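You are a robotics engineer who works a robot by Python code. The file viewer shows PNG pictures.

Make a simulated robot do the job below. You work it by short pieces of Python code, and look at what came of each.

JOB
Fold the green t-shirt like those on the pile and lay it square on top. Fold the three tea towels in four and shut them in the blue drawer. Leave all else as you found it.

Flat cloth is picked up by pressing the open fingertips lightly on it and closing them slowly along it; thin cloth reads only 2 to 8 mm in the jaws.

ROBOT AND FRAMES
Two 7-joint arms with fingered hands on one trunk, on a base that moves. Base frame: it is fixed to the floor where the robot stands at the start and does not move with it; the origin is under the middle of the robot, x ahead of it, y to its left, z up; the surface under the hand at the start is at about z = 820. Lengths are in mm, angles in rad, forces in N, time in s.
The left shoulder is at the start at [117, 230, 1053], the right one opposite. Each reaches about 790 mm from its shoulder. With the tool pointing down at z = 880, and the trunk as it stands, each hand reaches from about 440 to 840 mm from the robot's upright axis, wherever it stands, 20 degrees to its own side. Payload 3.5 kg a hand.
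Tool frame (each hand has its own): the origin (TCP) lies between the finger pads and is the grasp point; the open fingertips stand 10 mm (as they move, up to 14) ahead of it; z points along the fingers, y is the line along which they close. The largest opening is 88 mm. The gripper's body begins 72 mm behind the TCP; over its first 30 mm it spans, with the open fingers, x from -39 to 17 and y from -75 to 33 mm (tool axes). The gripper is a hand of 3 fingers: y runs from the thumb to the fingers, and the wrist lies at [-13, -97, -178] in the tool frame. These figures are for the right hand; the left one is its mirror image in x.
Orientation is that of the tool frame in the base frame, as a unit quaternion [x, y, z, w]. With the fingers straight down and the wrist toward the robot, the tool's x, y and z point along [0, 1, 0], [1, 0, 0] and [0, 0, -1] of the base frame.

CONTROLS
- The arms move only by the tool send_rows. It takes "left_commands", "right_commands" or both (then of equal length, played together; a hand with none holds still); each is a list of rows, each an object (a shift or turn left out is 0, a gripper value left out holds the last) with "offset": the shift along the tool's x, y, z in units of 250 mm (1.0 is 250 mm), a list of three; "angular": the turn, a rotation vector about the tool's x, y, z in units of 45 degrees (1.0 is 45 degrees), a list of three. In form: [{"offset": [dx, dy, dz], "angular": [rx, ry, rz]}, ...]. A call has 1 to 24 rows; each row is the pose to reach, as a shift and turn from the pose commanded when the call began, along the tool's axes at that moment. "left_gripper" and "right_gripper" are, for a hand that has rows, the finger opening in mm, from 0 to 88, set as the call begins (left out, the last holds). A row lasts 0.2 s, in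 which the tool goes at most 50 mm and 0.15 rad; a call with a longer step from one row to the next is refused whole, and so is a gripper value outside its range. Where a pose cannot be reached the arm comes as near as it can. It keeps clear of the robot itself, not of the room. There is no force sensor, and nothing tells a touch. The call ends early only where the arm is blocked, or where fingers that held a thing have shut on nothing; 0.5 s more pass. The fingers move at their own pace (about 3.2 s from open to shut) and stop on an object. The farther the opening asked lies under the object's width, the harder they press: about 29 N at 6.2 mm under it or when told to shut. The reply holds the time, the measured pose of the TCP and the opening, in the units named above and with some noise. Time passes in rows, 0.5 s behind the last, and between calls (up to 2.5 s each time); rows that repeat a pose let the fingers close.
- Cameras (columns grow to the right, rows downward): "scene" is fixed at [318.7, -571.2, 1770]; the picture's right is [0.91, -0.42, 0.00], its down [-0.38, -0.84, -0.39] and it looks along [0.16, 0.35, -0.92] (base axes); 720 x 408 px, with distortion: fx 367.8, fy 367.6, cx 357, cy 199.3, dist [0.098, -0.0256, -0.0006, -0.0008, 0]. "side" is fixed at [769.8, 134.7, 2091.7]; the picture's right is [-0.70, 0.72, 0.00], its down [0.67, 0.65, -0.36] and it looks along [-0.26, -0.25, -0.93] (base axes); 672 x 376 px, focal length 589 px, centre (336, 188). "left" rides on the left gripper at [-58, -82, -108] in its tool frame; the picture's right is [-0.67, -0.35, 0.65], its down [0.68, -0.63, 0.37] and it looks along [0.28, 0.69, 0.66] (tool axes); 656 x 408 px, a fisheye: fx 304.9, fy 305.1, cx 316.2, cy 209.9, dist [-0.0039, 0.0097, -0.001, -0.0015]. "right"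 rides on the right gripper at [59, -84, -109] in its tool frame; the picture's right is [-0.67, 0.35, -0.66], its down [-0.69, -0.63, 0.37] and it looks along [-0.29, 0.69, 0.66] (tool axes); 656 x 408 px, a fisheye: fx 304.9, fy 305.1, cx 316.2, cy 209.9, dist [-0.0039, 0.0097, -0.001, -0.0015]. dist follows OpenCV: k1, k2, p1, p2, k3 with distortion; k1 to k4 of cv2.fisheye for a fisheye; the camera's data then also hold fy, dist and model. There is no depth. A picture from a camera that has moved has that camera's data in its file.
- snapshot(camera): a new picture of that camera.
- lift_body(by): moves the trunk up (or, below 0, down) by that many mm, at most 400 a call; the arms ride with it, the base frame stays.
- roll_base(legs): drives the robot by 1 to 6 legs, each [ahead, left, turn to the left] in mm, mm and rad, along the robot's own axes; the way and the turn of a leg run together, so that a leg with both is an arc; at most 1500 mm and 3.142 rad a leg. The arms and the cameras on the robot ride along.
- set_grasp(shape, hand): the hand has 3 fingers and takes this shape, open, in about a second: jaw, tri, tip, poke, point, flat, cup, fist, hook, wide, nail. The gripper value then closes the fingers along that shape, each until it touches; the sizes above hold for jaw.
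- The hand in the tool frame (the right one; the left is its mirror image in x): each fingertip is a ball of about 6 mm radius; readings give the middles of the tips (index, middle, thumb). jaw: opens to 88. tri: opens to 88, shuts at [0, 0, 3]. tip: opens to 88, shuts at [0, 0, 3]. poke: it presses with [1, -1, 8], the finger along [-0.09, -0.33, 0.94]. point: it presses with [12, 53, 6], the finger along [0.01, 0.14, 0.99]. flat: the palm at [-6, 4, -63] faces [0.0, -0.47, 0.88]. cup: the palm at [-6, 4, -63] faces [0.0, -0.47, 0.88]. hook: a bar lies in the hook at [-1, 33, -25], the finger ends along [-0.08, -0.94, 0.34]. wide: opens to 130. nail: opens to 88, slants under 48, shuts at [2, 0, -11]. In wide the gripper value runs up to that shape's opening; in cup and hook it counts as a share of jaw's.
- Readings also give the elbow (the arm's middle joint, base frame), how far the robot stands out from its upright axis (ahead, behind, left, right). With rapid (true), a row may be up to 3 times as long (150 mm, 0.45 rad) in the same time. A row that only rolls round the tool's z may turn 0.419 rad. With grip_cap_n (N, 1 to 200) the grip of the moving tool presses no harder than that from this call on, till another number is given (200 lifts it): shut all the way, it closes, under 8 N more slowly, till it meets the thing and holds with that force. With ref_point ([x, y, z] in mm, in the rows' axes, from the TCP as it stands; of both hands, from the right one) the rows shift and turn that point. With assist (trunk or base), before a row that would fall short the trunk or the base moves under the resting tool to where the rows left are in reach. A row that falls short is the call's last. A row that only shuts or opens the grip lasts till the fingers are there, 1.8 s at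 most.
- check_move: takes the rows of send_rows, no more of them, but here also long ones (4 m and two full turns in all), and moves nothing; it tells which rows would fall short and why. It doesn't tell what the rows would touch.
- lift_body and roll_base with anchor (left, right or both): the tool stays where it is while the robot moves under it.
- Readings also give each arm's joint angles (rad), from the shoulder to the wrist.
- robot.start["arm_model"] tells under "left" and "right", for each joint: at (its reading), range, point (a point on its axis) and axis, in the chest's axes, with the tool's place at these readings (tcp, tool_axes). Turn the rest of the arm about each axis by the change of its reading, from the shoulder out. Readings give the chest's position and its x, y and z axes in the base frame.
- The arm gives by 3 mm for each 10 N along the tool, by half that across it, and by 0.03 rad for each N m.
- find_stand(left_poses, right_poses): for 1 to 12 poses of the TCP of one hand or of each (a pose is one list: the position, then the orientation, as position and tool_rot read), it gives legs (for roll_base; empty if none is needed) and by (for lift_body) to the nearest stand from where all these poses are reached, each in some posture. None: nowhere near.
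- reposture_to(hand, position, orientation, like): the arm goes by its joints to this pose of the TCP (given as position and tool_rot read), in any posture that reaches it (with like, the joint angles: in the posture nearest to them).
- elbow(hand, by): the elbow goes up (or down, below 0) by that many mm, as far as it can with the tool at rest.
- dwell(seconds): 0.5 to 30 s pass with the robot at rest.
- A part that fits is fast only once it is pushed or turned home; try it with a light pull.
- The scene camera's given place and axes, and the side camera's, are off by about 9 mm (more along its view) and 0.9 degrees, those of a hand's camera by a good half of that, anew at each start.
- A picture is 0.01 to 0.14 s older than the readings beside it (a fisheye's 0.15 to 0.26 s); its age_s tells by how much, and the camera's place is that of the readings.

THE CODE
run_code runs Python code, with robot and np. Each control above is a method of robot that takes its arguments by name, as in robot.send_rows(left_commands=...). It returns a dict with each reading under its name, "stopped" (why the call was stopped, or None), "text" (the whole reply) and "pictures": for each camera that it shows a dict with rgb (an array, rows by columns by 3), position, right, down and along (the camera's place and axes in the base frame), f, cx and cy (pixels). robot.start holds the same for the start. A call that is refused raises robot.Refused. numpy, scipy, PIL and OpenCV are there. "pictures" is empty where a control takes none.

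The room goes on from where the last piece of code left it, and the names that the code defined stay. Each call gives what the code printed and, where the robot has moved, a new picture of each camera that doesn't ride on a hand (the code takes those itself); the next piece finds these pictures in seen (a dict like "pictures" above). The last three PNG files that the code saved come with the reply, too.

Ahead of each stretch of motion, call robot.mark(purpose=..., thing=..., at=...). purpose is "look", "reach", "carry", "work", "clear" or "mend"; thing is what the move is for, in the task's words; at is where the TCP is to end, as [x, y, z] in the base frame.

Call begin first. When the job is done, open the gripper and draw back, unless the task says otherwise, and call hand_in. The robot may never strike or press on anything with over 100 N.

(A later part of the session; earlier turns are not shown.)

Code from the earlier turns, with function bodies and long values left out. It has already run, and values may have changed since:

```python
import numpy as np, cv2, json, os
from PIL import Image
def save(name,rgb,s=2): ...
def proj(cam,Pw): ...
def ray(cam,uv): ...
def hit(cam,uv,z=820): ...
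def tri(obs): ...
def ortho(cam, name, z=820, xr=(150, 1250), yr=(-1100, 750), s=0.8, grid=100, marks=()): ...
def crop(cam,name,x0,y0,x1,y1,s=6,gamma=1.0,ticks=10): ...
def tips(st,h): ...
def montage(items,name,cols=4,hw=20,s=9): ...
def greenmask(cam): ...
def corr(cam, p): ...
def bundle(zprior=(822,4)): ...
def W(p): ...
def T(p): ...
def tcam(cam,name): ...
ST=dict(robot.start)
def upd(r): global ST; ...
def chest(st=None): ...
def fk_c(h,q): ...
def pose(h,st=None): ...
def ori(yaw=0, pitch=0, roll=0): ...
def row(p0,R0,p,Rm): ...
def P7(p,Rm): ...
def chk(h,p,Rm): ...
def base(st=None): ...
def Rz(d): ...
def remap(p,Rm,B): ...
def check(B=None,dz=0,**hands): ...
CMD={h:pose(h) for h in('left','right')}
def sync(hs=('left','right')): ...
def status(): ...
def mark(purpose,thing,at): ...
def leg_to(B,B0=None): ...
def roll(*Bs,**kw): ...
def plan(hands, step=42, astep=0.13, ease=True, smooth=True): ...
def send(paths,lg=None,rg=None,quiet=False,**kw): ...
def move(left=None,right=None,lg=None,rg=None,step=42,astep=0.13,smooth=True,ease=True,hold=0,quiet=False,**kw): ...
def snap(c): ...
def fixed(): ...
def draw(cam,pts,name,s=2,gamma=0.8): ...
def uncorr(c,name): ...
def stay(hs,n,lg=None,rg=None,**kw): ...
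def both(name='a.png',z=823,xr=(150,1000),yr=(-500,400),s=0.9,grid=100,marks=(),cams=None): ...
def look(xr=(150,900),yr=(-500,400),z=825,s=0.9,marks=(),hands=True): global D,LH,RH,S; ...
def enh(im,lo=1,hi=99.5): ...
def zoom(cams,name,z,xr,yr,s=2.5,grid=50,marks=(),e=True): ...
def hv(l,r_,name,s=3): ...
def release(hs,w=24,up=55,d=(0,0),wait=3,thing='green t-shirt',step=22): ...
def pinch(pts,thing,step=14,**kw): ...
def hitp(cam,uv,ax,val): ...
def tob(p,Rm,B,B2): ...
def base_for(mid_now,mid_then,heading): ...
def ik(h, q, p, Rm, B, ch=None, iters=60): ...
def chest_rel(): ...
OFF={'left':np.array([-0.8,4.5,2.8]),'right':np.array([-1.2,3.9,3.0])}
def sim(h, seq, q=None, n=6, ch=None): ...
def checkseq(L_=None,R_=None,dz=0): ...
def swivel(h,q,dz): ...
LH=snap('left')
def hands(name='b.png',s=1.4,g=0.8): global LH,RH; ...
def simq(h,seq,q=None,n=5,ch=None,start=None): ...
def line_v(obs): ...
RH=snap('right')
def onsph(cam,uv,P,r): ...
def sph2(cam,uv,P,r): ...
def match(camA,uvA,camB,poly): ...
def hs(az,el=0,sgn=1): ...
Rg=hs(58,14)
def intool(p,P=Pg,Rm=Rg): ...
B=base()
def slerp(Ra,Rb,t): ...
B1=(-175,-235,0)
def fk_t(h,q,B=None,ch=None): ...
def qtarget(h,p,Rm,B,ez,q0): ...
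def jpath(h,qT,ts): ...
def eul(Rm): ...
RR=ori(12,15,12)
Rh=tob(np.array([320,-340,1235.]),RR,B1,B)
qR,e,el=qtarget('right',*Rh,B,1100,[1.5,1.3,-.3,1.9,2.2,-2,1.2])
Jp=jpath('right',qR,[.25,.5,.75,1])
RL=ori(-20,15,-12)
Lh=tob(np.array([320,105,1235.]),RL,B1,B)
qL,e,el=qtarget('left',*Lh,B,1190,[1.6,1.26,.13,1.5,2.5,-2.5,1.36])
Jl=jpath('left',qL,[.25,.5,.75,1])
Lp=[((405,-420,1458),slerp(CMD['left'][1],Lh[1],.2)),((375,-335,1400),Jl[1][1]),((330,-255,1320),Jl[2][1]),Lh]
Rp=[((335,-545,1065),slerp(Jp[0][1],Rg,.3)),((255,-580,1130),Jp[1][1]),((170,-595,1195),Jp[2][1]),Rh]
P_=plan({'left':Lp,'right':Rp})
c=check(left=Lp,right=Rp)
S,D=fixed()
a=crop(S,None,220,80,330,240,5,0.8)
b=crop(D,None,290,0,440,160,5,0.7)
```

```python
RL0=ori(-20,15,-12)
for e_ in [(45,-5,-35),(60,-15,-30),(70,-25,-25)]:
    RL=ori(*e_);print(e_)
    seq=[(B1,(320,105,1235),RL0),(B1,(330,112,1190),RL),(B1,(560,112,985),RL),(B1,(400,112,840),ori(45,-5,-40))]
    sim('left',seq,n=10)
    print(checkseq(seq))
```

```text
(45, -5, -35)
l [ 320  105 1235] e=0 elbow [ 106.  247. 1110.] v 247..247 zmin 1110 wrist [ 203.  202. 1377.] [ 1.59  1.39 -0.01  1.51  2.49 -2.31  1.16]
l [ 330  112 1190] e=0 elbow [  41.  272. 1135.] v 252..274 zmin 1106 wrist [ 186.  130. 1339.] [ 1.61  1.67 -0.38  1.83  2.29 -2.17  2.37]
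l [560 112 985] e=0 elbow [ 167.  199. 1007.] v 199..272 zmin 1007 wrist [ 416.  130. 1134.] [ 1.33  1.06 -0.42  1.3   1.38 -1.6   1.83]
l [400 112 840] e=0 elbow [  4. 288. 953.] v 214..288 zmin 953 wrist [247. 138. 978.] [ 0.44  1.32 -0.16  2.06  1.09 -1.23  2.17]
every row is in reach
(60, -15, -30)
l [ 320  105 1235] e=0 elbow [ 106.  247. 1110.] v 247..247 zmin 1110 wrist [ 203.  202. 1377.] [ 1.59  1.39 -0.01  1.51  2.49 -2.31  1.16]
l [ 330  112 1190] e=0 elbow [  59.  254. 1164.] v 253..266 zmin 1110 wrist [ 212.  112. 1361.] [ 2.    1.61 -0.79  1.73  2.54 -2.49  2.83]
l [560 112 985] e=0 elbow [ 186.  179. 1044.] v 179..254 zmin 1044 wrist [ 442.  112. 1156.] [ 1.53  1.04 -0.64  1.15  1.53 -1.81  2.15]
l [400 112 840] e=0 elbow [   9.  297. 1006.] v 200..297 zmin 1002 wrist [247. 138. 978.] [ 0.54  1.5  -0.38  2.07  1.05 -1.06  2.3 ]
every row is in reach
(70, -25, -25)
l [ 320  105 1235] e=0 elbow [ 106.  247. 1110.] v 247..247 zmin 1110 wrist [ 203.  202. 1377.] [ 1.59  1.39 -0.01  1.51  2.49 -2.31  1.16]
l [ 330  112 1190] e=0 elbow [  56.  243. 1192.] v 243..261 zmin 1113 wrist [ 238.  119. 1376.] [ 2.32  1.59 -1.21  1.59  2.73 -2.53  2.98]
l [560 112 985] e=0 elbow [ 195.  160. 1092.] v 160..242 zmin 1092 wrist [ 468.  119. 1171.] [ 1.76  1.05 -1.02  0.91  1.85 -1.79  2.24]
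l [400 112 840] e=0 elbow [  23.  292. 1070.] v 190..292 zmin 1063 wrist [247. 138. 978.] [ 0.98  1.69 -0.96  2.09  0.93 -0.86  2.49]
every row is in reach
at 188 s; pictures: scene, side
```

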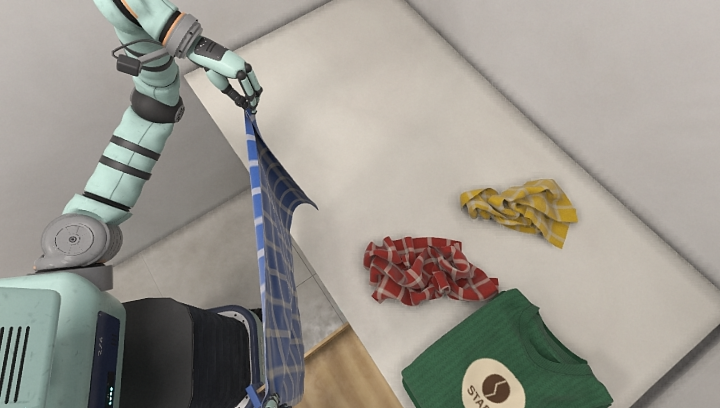

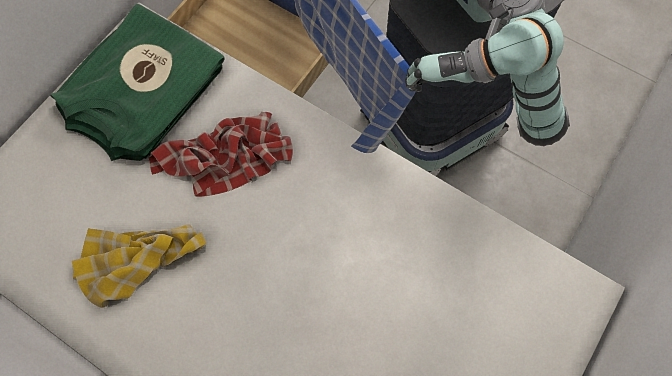

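```python
B1=(-175,-275,0)
mark('carry','blue tea towel',(320,-380,1235))
roll(B1)
B=base()
RL=ori(55,-12,-32);RR=ori(12,15,12)
sim('left',[(B,(335,108,1190),RL),(B,(560,108,985),RL),(B,(400,108,840),ori(45,-5,-40))],n=10)
sim('right',[(B,(335,-340,1190),RR),(B,(560,-340,985),RR),(B,(400,-340,840),ori(12,30,12))],n=10)
print(CMD['left'][0],CMD['right'][0])
```

```text
t=190.0 base=[-174.2 -276.8   -0.5] stopped=None
 l p=[ 323.3   64.8 1233.3] err=[0. 0. 0.] rot_err=0.000 w=0.0 elbow=[ 108.  204. 1111.] q=[ 1.59  1.39 -0.01  1.51  2.49 -2.31  1.16]
 r p=[ 320.  -381.9 1235.5] err=[0. 0. 0.] rot_err=0.000 w=0.0 elbow=[ 152. -674. 1191.] q=[ 2.14  1.15 -0.7   1.8   2.17 -2.    1.71]
l [ 335  108 1190] e=0 elbow [  46.  228. 1146.] v 213..232 zmin 1108 wrist [ 208.  113. 1354.] [ 1.76  1.68 -0.55  1.7   2.41 -2.37  2.54]
l [560 108 985] e=0 elbow [ 175.  158. 1031.] v 158..227 zmin 1031 wrist [ 433.  113. 1149.] [ 1.43  1.09 -0.51  1.16  1.48 -1.71  1.95]
l [400 108 840] e=0 elbow [-10. 261. 995.] v 176..261 zmin 994 wrist [247. 134. 978.] [ 0.35  1.48 -0.15  2.01  1.12 -1.    2.11]
r [ 335 -340 1190] e=0 elbow [ 177. -654. 1172.] v -671..-654 zmin 1172 wrist [ 206. -417. 1333.] [ 2.06  1.06 -0.74  1.88  2.02 -1.93  1.77]
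r [ 560 -340  985] e=0 elbow [ 230. -594. 1021.] v -653..-594 zmin 1021 wrist [ 431. -417. 1128.] [ 1.6   0.69 -0.73  1.29  1.31 -1.32  1.04]
r [ 400 -340  840] e=0 elbow [ 129. -682.  880.] v -682..-610 zmin 880 wrist [ 239. -424.  941.] [ 0.95  0.83 -0.78  2.15  0.5  -1.26  1.55]
[ 323.32247031   64.80879718 1233.3       ] [ 319.98650872 -381.86711594 1235.5       ]
at 190 s; pictures: scene, side
```

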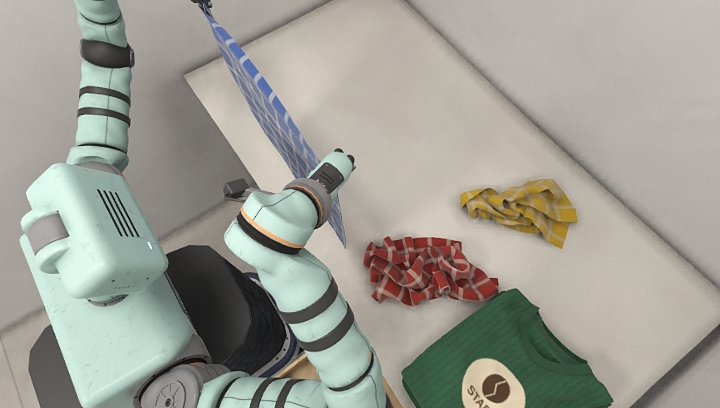

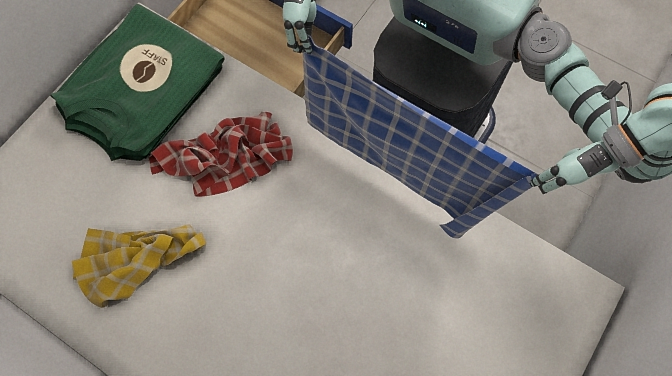

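```python
mark('work','blue tea towel',(320,-340,1185))
move(left=[((320,108,1185),RL)],right=[((320,-340,1185),RR)],astep=0.14)
S,D=fixed();hands()
a=crop(S,None,150,0,370,260,3,0.8);b=crop(D,None,290,30,600,290,3,0.7)
Image.fromarray(np.hstack([a,b])).save('a.png')
```

```text
rows 12
t=194.0 base=[-174.3 -276.9   -0.5] stopped=None
 l p=[ 320.   106.3 1185.6] err=[-0.  -1.7  0.6] rot_err=0.009 w=0.0 elbow=[  26.  231. 1146.] q=[ 1.69  1.74 -0.5   1.76  2.42 -2.31  2.52]
 r p=[ 320.6 -340.3 1184.5] err=[ 0.6 -0.3 -0.5] rot_err=0.001 w=0.0 elbow=[ 171. -661. 1175.] q=[ 2.07  1.08 -0.76  1.93  2.03 -1.92  1.81]
at 194 s; pictures: scene, side, b.png, a.png
```

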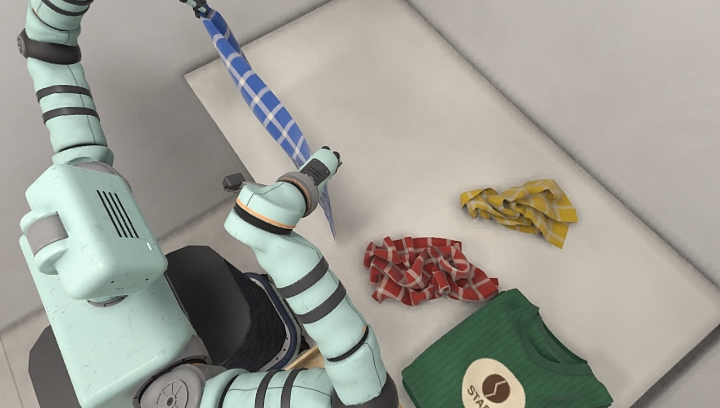

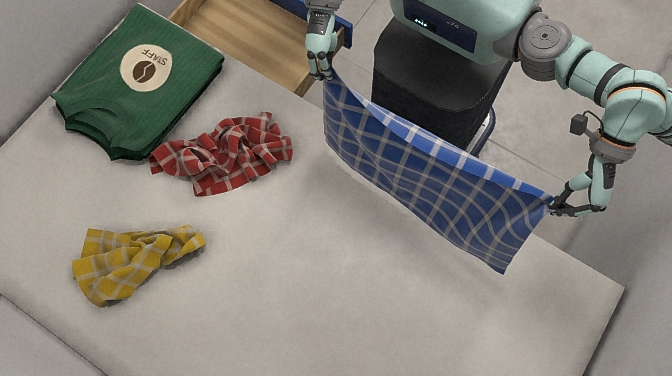

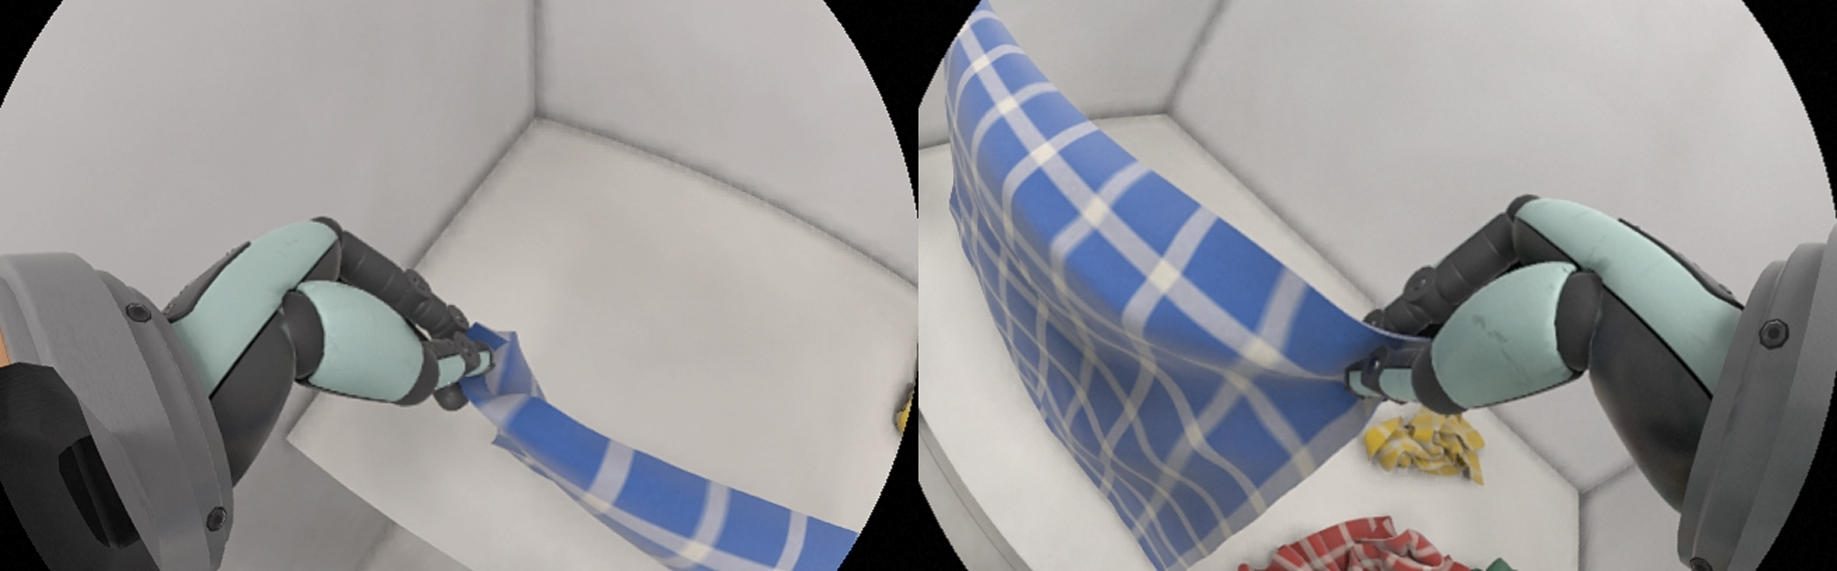

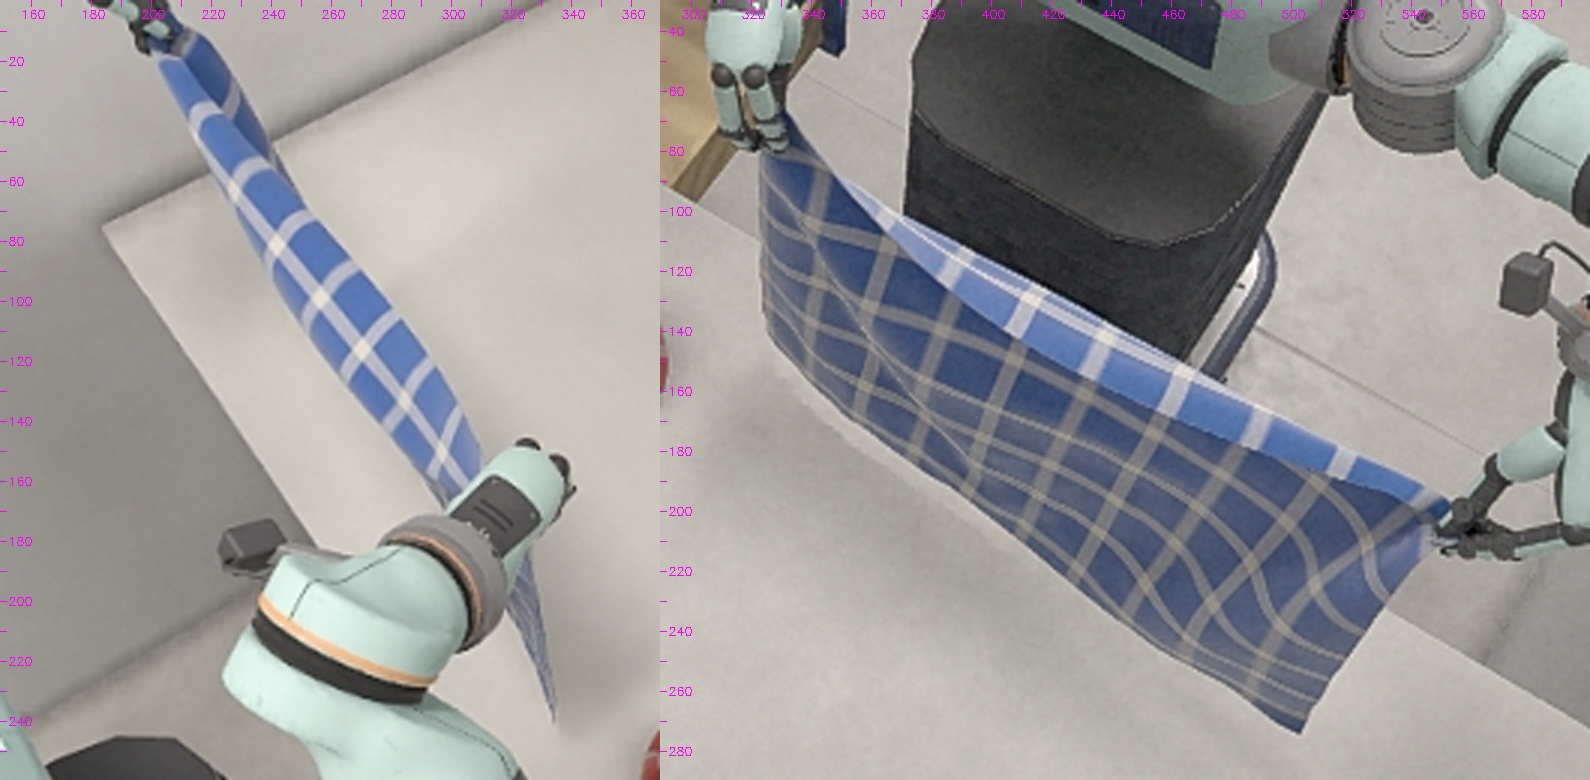

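```python
pr,e=tri([(S,(334.5,240)),(D,(324.5,141))]);print(pr.round(0),e,proj(RH,pr))
pl,e=tri([(D,(502,273)),(LH,(352,317)),(RH,(23,149))]);print(pl.round(0),e,np.linalg.norm(pl-pr))
# top hem mid
for uv in [(260,78),(278,99),(294,121)]:
    print(match(S,uv,D,[(370,107),(390,126),(410,142),(435,155),(460,168),(490,180),(517,189)]))
a=crop(LH,None,290,200,420,330,5,0.7);b=crop(D,None,510,165,590,230,10,0.7)
Image.fromarray(np.hstack([a,b])).save('a.png')
```

```text
[ 303. -363.  859.] [0.9890001503383854, 0.9890001503383944] [177.40621432 416.29213622]
[358. 123. 879.] [4.389600896474091, 3.0000093076146586, 2.479113073006363] 489.2225092294547
(0.1, array([ 337.,  -86., 1162.]), array([444., 160.]))
(0.1, array([ 340., -149., 1162.]), array([412., 143.]))
(0.0, array([ 334., -222., 1181.]), array([378., 115.]))
at 194 s; pictures: a.png
```

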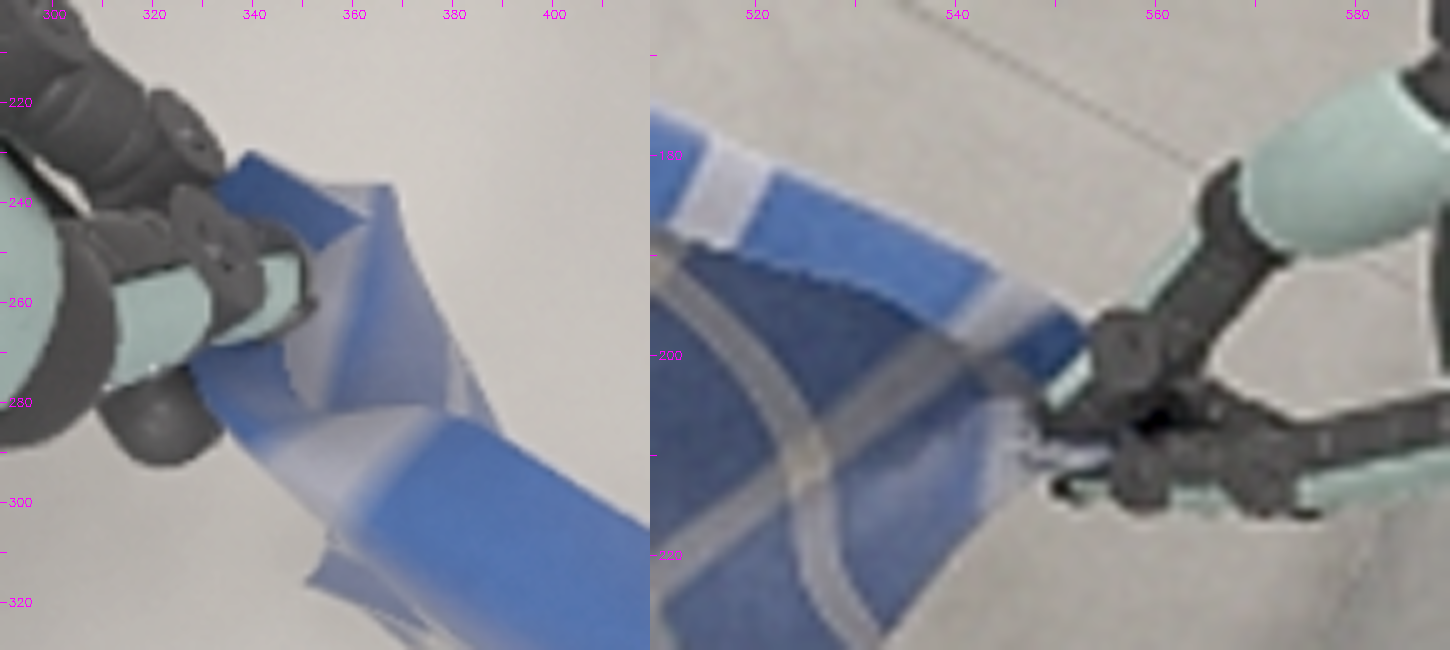

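```python
Lp=[((308,116,1132),None),((400,117,1060),None),((605,117,975),ori(52,-8,-35))]
Rp=[((308,-341,1149),None),((400,-341,1077),None),((612,-341,990),ori(12,25,12))]
c=check(left=Lp[:2]+[Lp[2]] if False else [(p,R if R is not None else CMD['left'][1]) for p,R in Lp],right=[(p,R if R is not None else CMD['right'][1]) for p,R in Rp]);print(c)
if 'every row' in c:
    mark('work','blue tea towel',Rp[-1][0])
    move(left=Lp,right=Rp,step=32)
    look((250,750),(-450,250),z=823,s=1.1)
```

```text
every row is in reach
rows 14
t=197.6 base=[-174.3 -276.9   -0.5] stopped=None
 l p=[605.8 115.1 976.4] err=[ 0.8 -1.9  1.4] rot_err=0.002 w=0.0 elbow=[ 191.  132. 1045.] q=[ 1.53  1.03 -0.65  0.9   1.4  -1.41  1.7 ]
 r p=[ 612.7 -341.7  989. ] err=[ 0.7 -0.7 -1. ] rot_err=0.004 w=0.0 elbow=[ 234. -576. 1020.] q=[ 1.61  0.62 -0.74  1.09  1.13 -1.01  0.85]
at 198 s; pictures: scene, side, a.png, b.png
```

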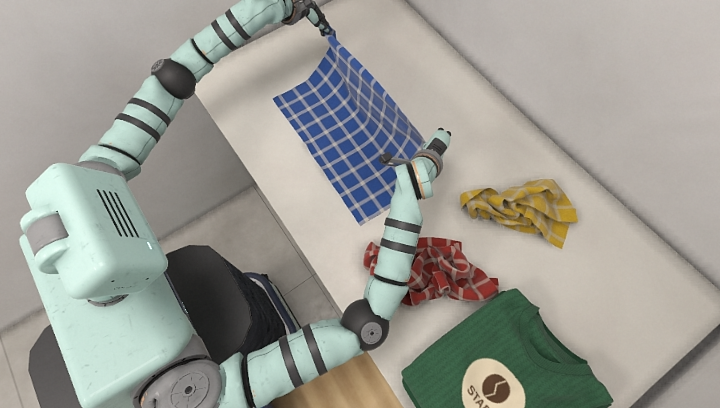

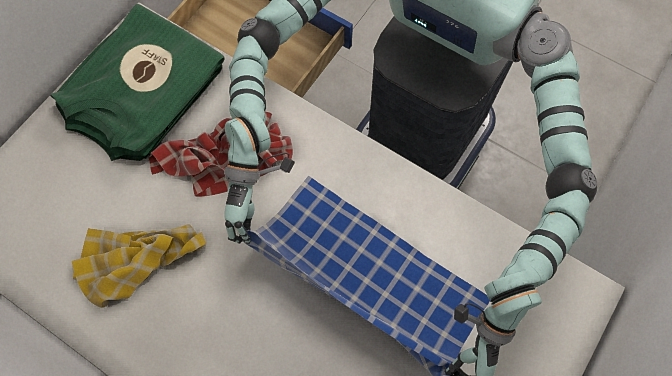

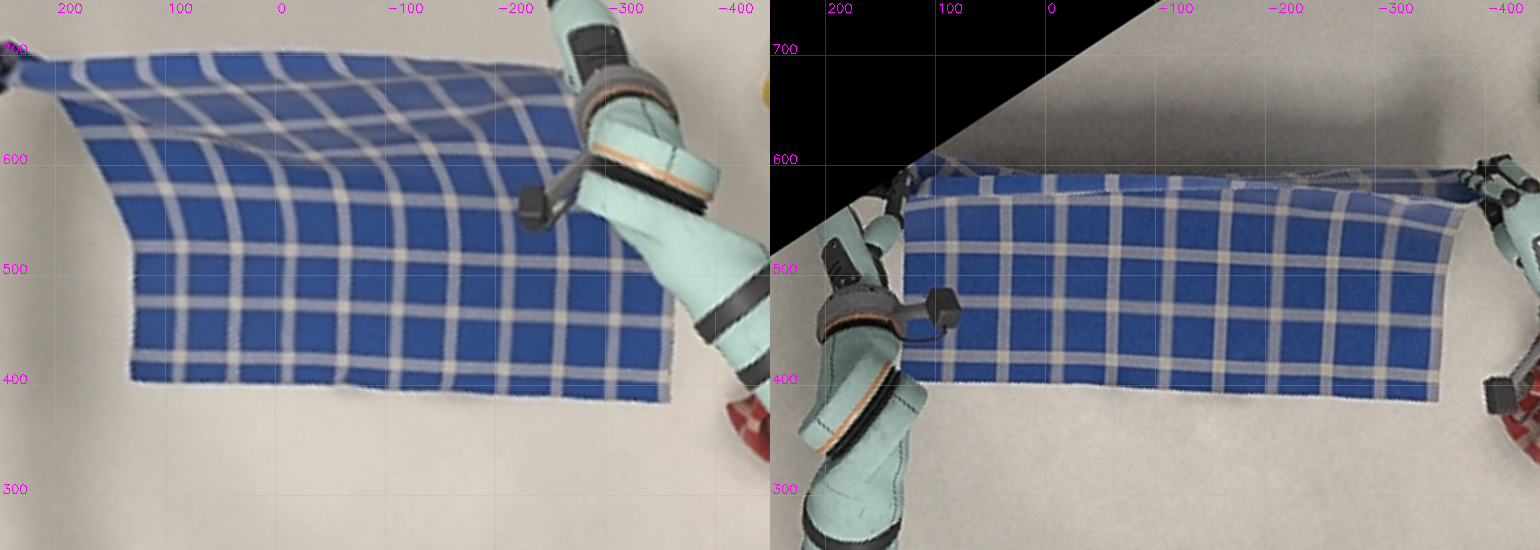

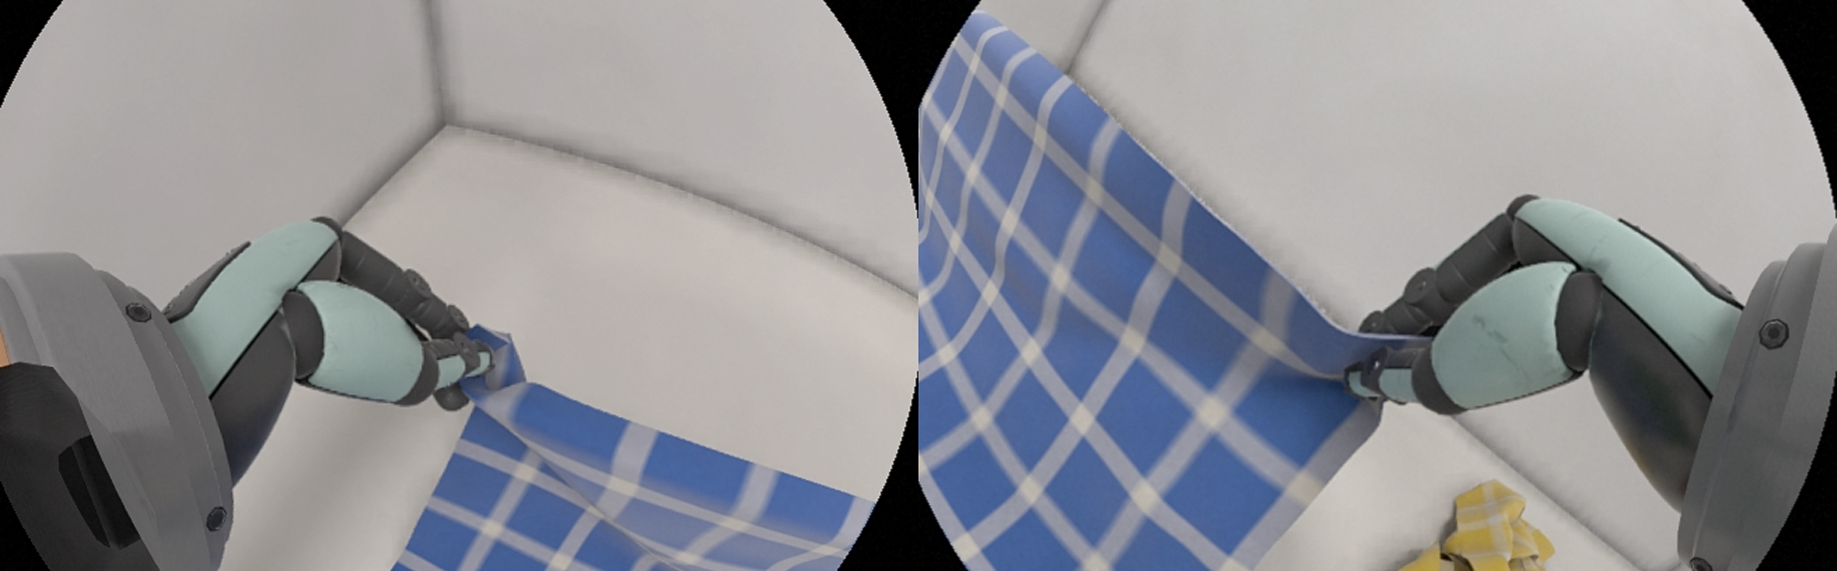

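```python
Lp=[((570,116,955),ori(50,-5,-38)),((505,115,910),ori(46,-2,-42)),((460,114,862),ori(42,0,-45)),((437,114,840),ori(42,0,-45))]
Rp=[((560,-341,962),ori(10,28,10)),((490,-341,915),ori(8,32,8)),((440,-341,863),ori(6,35,6)),((416,-341,840),ori(6,35,6))]
B=base();sim('left',[(B,p,R) for p,R in Lp]);sim('right',[(B,p,R) for p,R in Rp])
c=check(left=Lp,right=Rp);print(c)
```

```text
l [570 116 955] e=0 elbow [ 149.  183. 1020.] v 145..183 zmin 1020 wrist [ 419.  126. 1097.] [ 1.31  1.19 -0.61  1.27  1.37 -1.32  1.84]
l [505 115 910] e=0 elbow [  74.  233. 1010.] v 193..233 zmin 1010 wrist [ 344.  136. 1039.] [ 0.95  1.4  -0.53  1.65  1.26 -1.05  1.95]
l [460 114 862] e=0 elbow [  26.  252. 1009.] v 237..252 zmin 1009 wrist [293. 148. 980.] [ 0.64  1.5  -0.45  1.82  1.05 -0.77  2.02]
l [437 114 840] e=0 elbow [   9.  257. 1008.] v 253..257 zmin 1008 wrist [270. 148. 958.] [ 0.51  1.52 -0.4   1.88  0.93 -0.72  2.11]
r [ 560 -341  962] e=0 elbow [ 216. -616.  981.] v -616..-585 zmin 981 wrist [ 398. -413. 1070.] [ 1.44  0.72 -0.75  1.5   0.91 -1.14  1.19]
r [ 490 -341  915] e=0 elbow [ 186. -644.  929.] v -644..-623 zmin 929 wrist [ 317. -402. 1012.] [ 1.22  0.75 -0.75  1.87  0.65 -1.33  1.48]
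r [ 440 -341  863] e=0 elbow [ 155. -649.  881.] v -649..-645 zmin 881 wrist [ 259. -391.  952.] [ 1.04  0.72 -0.8   2.04  0.4  -1.46  1.62]
r [ 416 -341  840] e=0 elbow [ 139. -653.  864.] v -653..-650 zmin 864 wrist [ 235. -391.  929.] [ 0.97  0.71 -0.83  2.1   0.33 -1.48  1.66]
every row is in reach
at 198 s; pictures: scene, side
```

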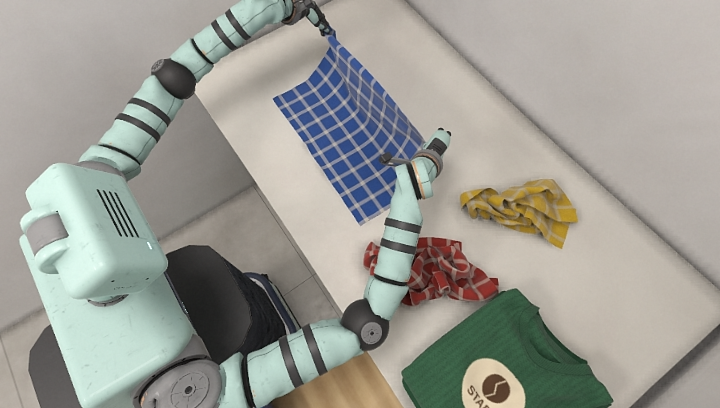

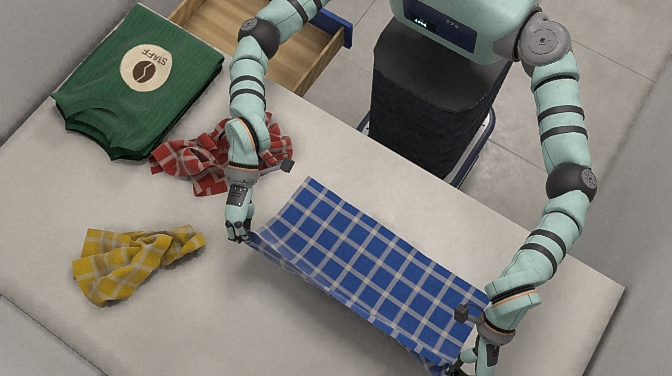

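```python
Rp=[((560,-341,962),ori(12,25,12)),((490,-341,915),ori(12,26,11)),((440,-341,863),ori(12,26,10)),((416,-341,840),ori(12,26,10))]
sim('right',[(B,p,R) for p,R in Rp])
mark('work','blue tea towel',Rp[-1][0])
move(left=Lp,right=Rp,step=28)
look((250,750),(-450,250),z=827,s=1.1)
```

```text
r [ 560 -341  962] e=0 elbow [ 217. -617.  987.] v -617..-585 zmin 987 wrist [ 409. -423. 1078.] [ 1.46  0.73 -0.74  1.45  1.04 -1.11  1.1 ]
r [ 490 -341  915] e=0 elbow [ 188. -653.  946.] v -653..-625 zmin 946 wrist [ 336. -421. 1028.] [ 1.26  0.8  -0.74  1.81  0.87 -1.23  1.35]
r [ 440 -341  863] e=0 elbow [ 161. -668.  908.] v -668..-656 zmin 908 wrist [ 285. -418.  977.] [ 1.1   0.81 -0.77  2.    0.71 -1.3   1.47]
r [ 416 -341  840] e=0 elbow [ 145. -673.  891.] v -673..-669 zmin 891 wrist [ 261. -418.  954.] [ 1.02  0.81 -0.78  2.07  0.63 -1.32  1.51]
rows 10
t=201.3 base=[-174.3 -276.9   -0.5] stopped=None
 l p=[437.8 113.6 841.2] err=[ 0.8 -0.4  1.2] rot_err=0.003 w=0.0 elbow=[  10.  255. 1013.] q=[ 0.54  1.53 -0.43  1.87  0.94 -0.7   2.1 ]
 r p=[ 416.8 -340.7  839.4] err=[ 0.8  0.3 -0.6] rot_err=0.006 w=0.0 elbow=[ 144. -671.  887.] q=[ 1.02  0.79 -0.77  2.06  0.62 -1.32  1.5 ]
at 202 s; pictures: scene, side, a.png, b.png
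```

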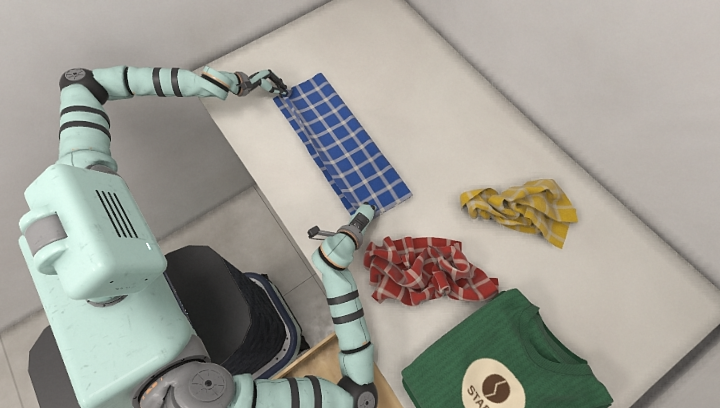

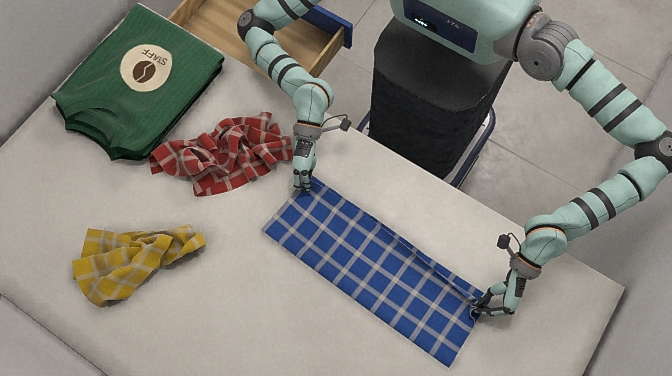

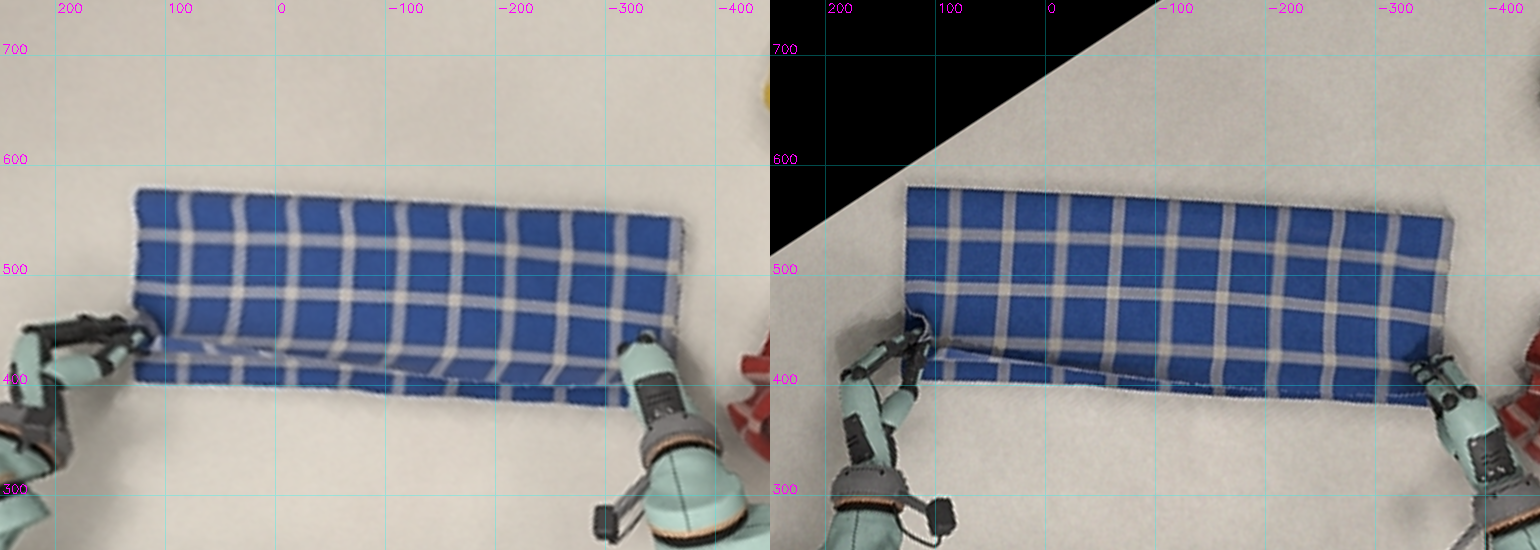

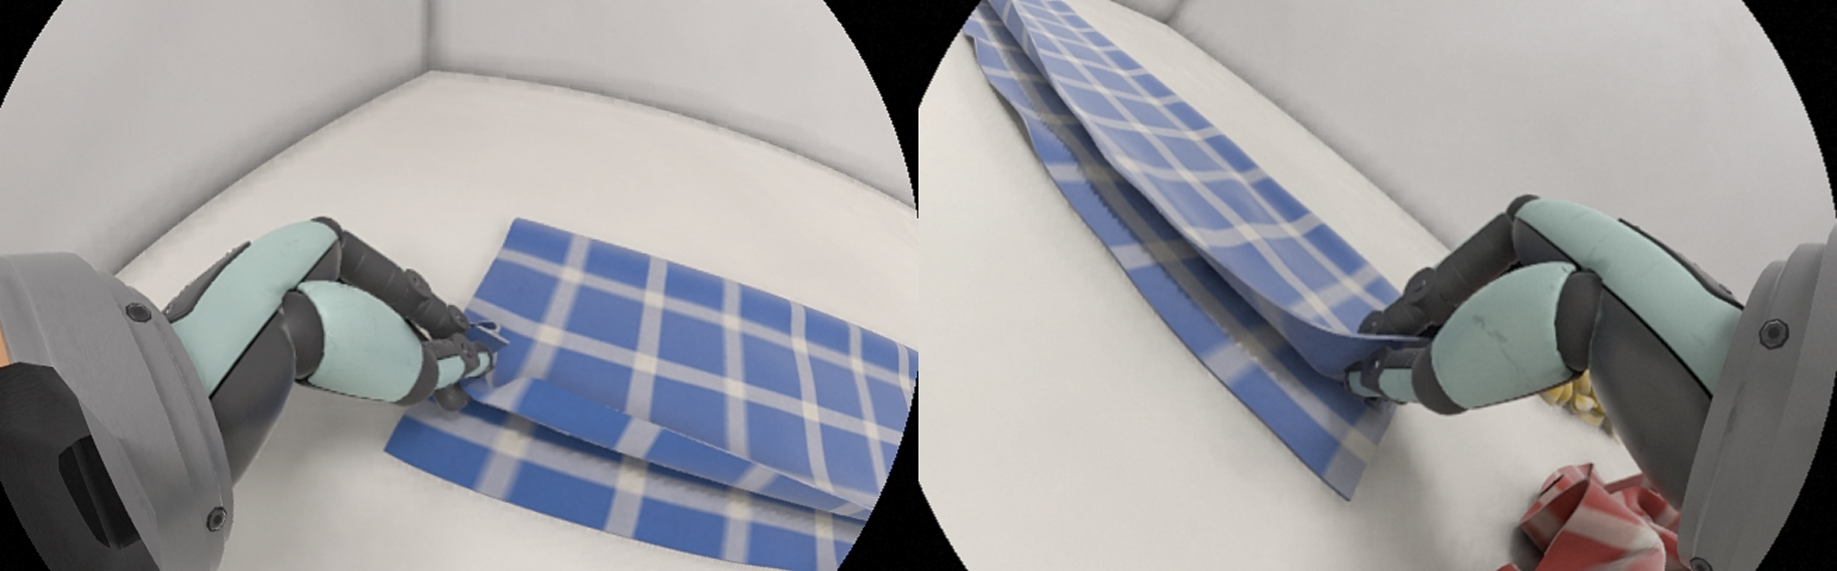

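```python
mark('work','blue tea towel',(426,115,839))
move(left=[((426,115,839),None)],right=[((415,-341,840),None)],step=8,quiet=True)
pL,pR=CMD['left'][0].copy(),CMD['right'][0].copy()
mark('clear','blue tea towel',pR+[-45,-12,55])
Lq=[(pL+[0,0,i*1.0],CMD['left'][1]) for i in range(1,5)];Rq=[(pR+[0,0,i*1.0],CMD['right'][1]) for i in range(1,5)]
for t in (.15,.4,.7,1):
    Lq.append((pL+[0,0,4]+t*np.array([-50,25,45]),CMD['left'][1]));Rq.append((pR+[0,0,4]+t*np.array([-40,-10,52]),CMD['right'][1]))
send({'left':Lq,'right':Rq},lg=30,rg=30)
look((250,750),(-450,250),z=827,s=1.1)
```

```text
rows 8
t=205.3 base=[-174.3 -276.9   -0.5] stopped=None
 l p=[377.1 138.5 889.1] err=[ 1.1 -1.5  1.1] rot_err=0.008 w=30.1 elbow=[ -23.  231. 1164.] q=[ 0.27  2.08 -0.44  2.05  0.44 -0.33  2.81]
 r p=[ 375.6 -351.3  895.1] err=[ 0.6 -0.3 -0.9] rot_err=0.006 w=31.6 elbow=[ 147. -688.  913.] q=[ 1.06  0.88 -0.7   2.27  0.82 -1.55  1.61]
at 205 s; pictures: scene, side, a.png, b.png
```

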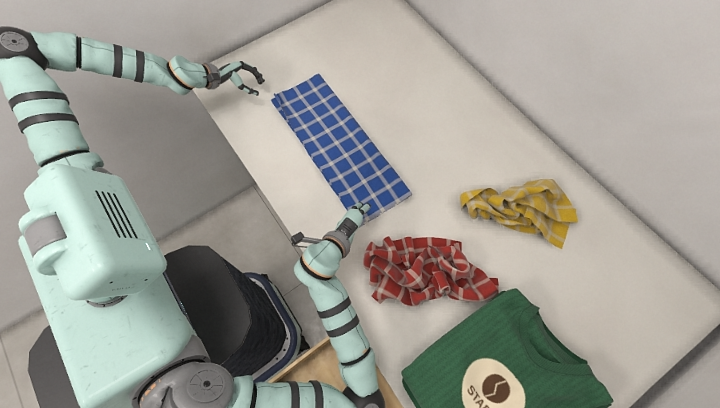

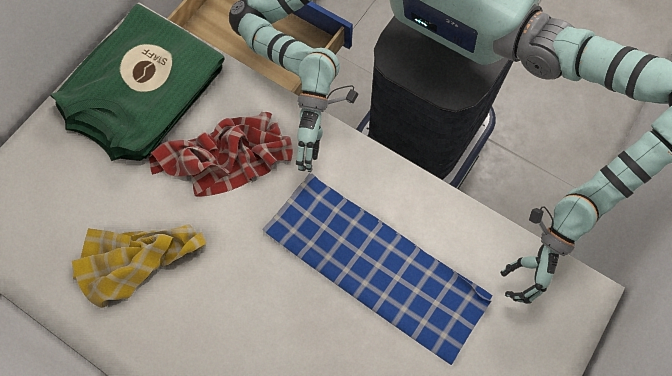

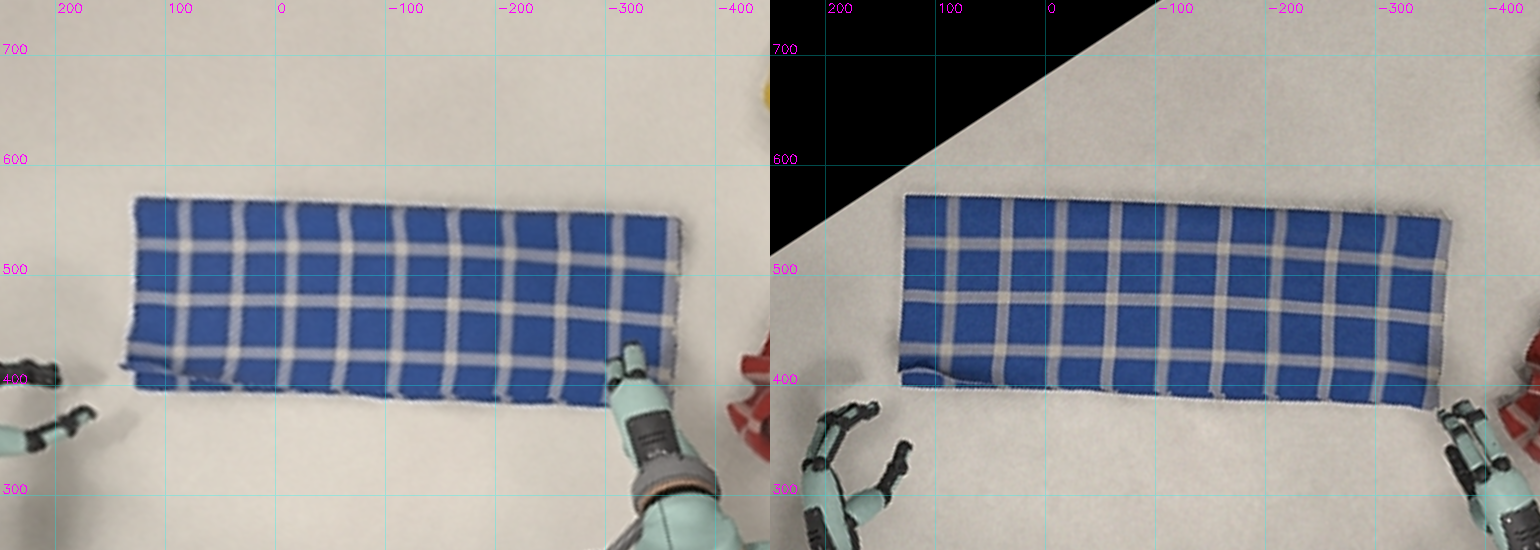

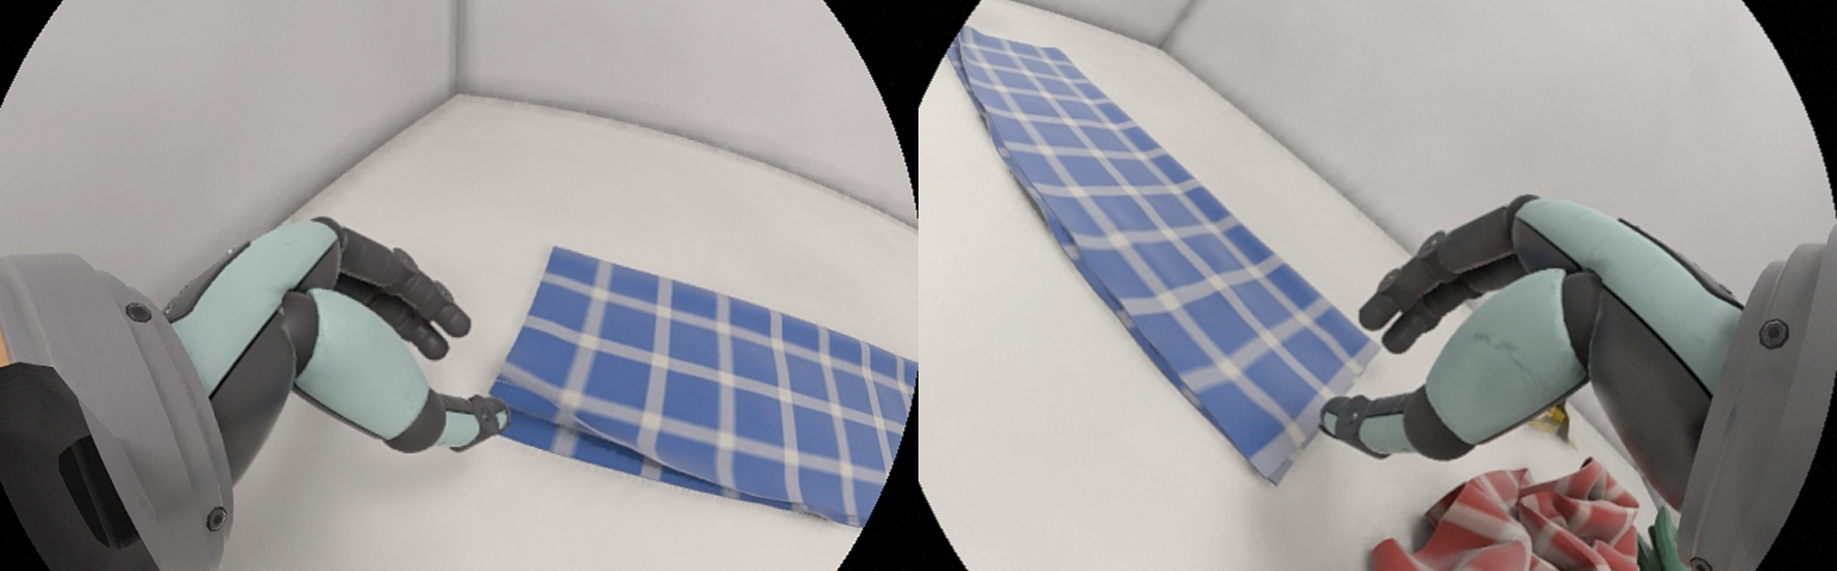

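```python
def pedestal(B):
    pts=[]
    for x,y in [(206,-95),(206,0),(206,95),(195,130),(165,157),(0,157),(-240,157),(-240,-157),(0,-157),(165,-157),(195,-130),(206,-50),(206,50),(80,-157),(80,157)]:
        pts.append((Rz(B[2])@[x,y,0])[:2]+B[:2])
    return np.array(pts)
def boxd(p,lo,hi): 
    p=np.asarray(p);return np.linalg.norm(np.maximum(0,np.maximum(np.array(lo)-p,p-np.array(hi))),axis=-1)
def ped_clear(B):
    P=pedestal(np.array(B,float));return min(boxd(P,(-55,-965),(300,-510)).min(),boxd(P,(-100,-820),(0,-670)).min(),222-P[:,0].max())
OBST=[((222,-1010,794),(977,360,820)),((243,-970,820),(604,-695,890)),((-2000,360,0),(2000,500,3000)),((-2000,-1200,0),(2000,-1035,3000)),((-52,-962,688),(-33,-512,788)),((-33,-542,700),(222,-531,780)),((-33,-955,700),(222,-946,780))]
def armclear(h,q,B,ch=None,extra=()):
    p,Rm,pts=fk_t(h,q,B,ch);c=1e9
    for a,b,r in [(pts[2],pts[3],55),(pts[3],pts[3],68),(pts[3],pts[5],48),(pts[5],pts[6],48)]:
        P=a+(b-a)*np.linspace(0,1,6)[:,None]
        for lo,hi in list(OBST)+list(extra): c=min(c,boxd(P,lo,hi).min()-r)
    return c
B=base()
for yl,yr in [(-92,88),(-75,70),(-65,50)]:
    RL=ori(yl,0,0);RR=ori(yr,0,0)
    qL,e,el=qtarget('left',(546,-121,880),RL,B,1050,[1.3,1.2,-.3,1.3,1.8,-1.9,.3]);print('L',qL.round(2),round(e),el.round(0))
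    qR,e,el=qtarget('right',(406,-116,880),RR,B,1050,[1.5,1.2,-.5,1.7,1.8,-1.9,.3]);print('R',qR.round(2),round(e),el.round(0))
    best=[]
    for ub in (-290,-240,-190,-140):
      for vb in (-360,-310,-260):
        for hd in (-25,-35,-45,-55):
            B2=(ub,vb,hd);pc=ped_clear(B2)
            if pc<30: continue
            out=[]
            for h,q0,u,Rm,pp in (('left',qL,168,RL,(546,-121,880)),('right',qR,28,RR,(406,-116,880))):
                r=simq(h,[(B,(pp[0],pp[1],1130),Rm),(B2,(u,-570,975),Rm),(B2,(u,-835,728),Rm)],q=q0,n=4,start=(B,np.array(pp,float),Rm))
                out.append((r['E'],r['M'],min(armclear(h,q,B2) for q in r['Q'][-5:]),r['q']))
            if max(out[0][0],out[1][0])<2: best.append((min(out[0][2],out[1][2]),B2,round(pc),round(out[0][1],2),round(out[1][1],2),out[0][3].round(1),out[1][3].round(1)))
    best.sort(key=lambda x:-min(x[3],x[4]))
    print(yl,yr,len(best))
    for b in best[:6]: print('  ',b)
```

```text
L [ 1.7   0.36  0.52  0.34  1.17 -2.16 -0.8 ] 28 [ 246.  -24. 1063.]
R [ 1.87  0.26 -1.22  0.88  2.23 -1.25 -0.27] 0 [ 236. -442. 1050.]
-92 88 0
L [ 1.76  0.54 -0.91  0.28  2.34 -1.7  -0.72] 0 [ 245.  -18. 1050.]
R [ 1.85  0.33 -1.24  1.1   1.9  -1.13  0.22] 0 [ 240. -464. 1051.]
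-75 70 0
L [ 1.73  0.74 -1.19  0.69  2.41 -1.39 -0.5 ] 0 [ 235.   40. 1050.]
R [ 1.85  0.33 -1.24  1.24  1.6  -1.2   0.81] 0 [ 240. -466. 1050.]
-65 50 0
at 205 s; pictures: none, as the robot has not moved
```

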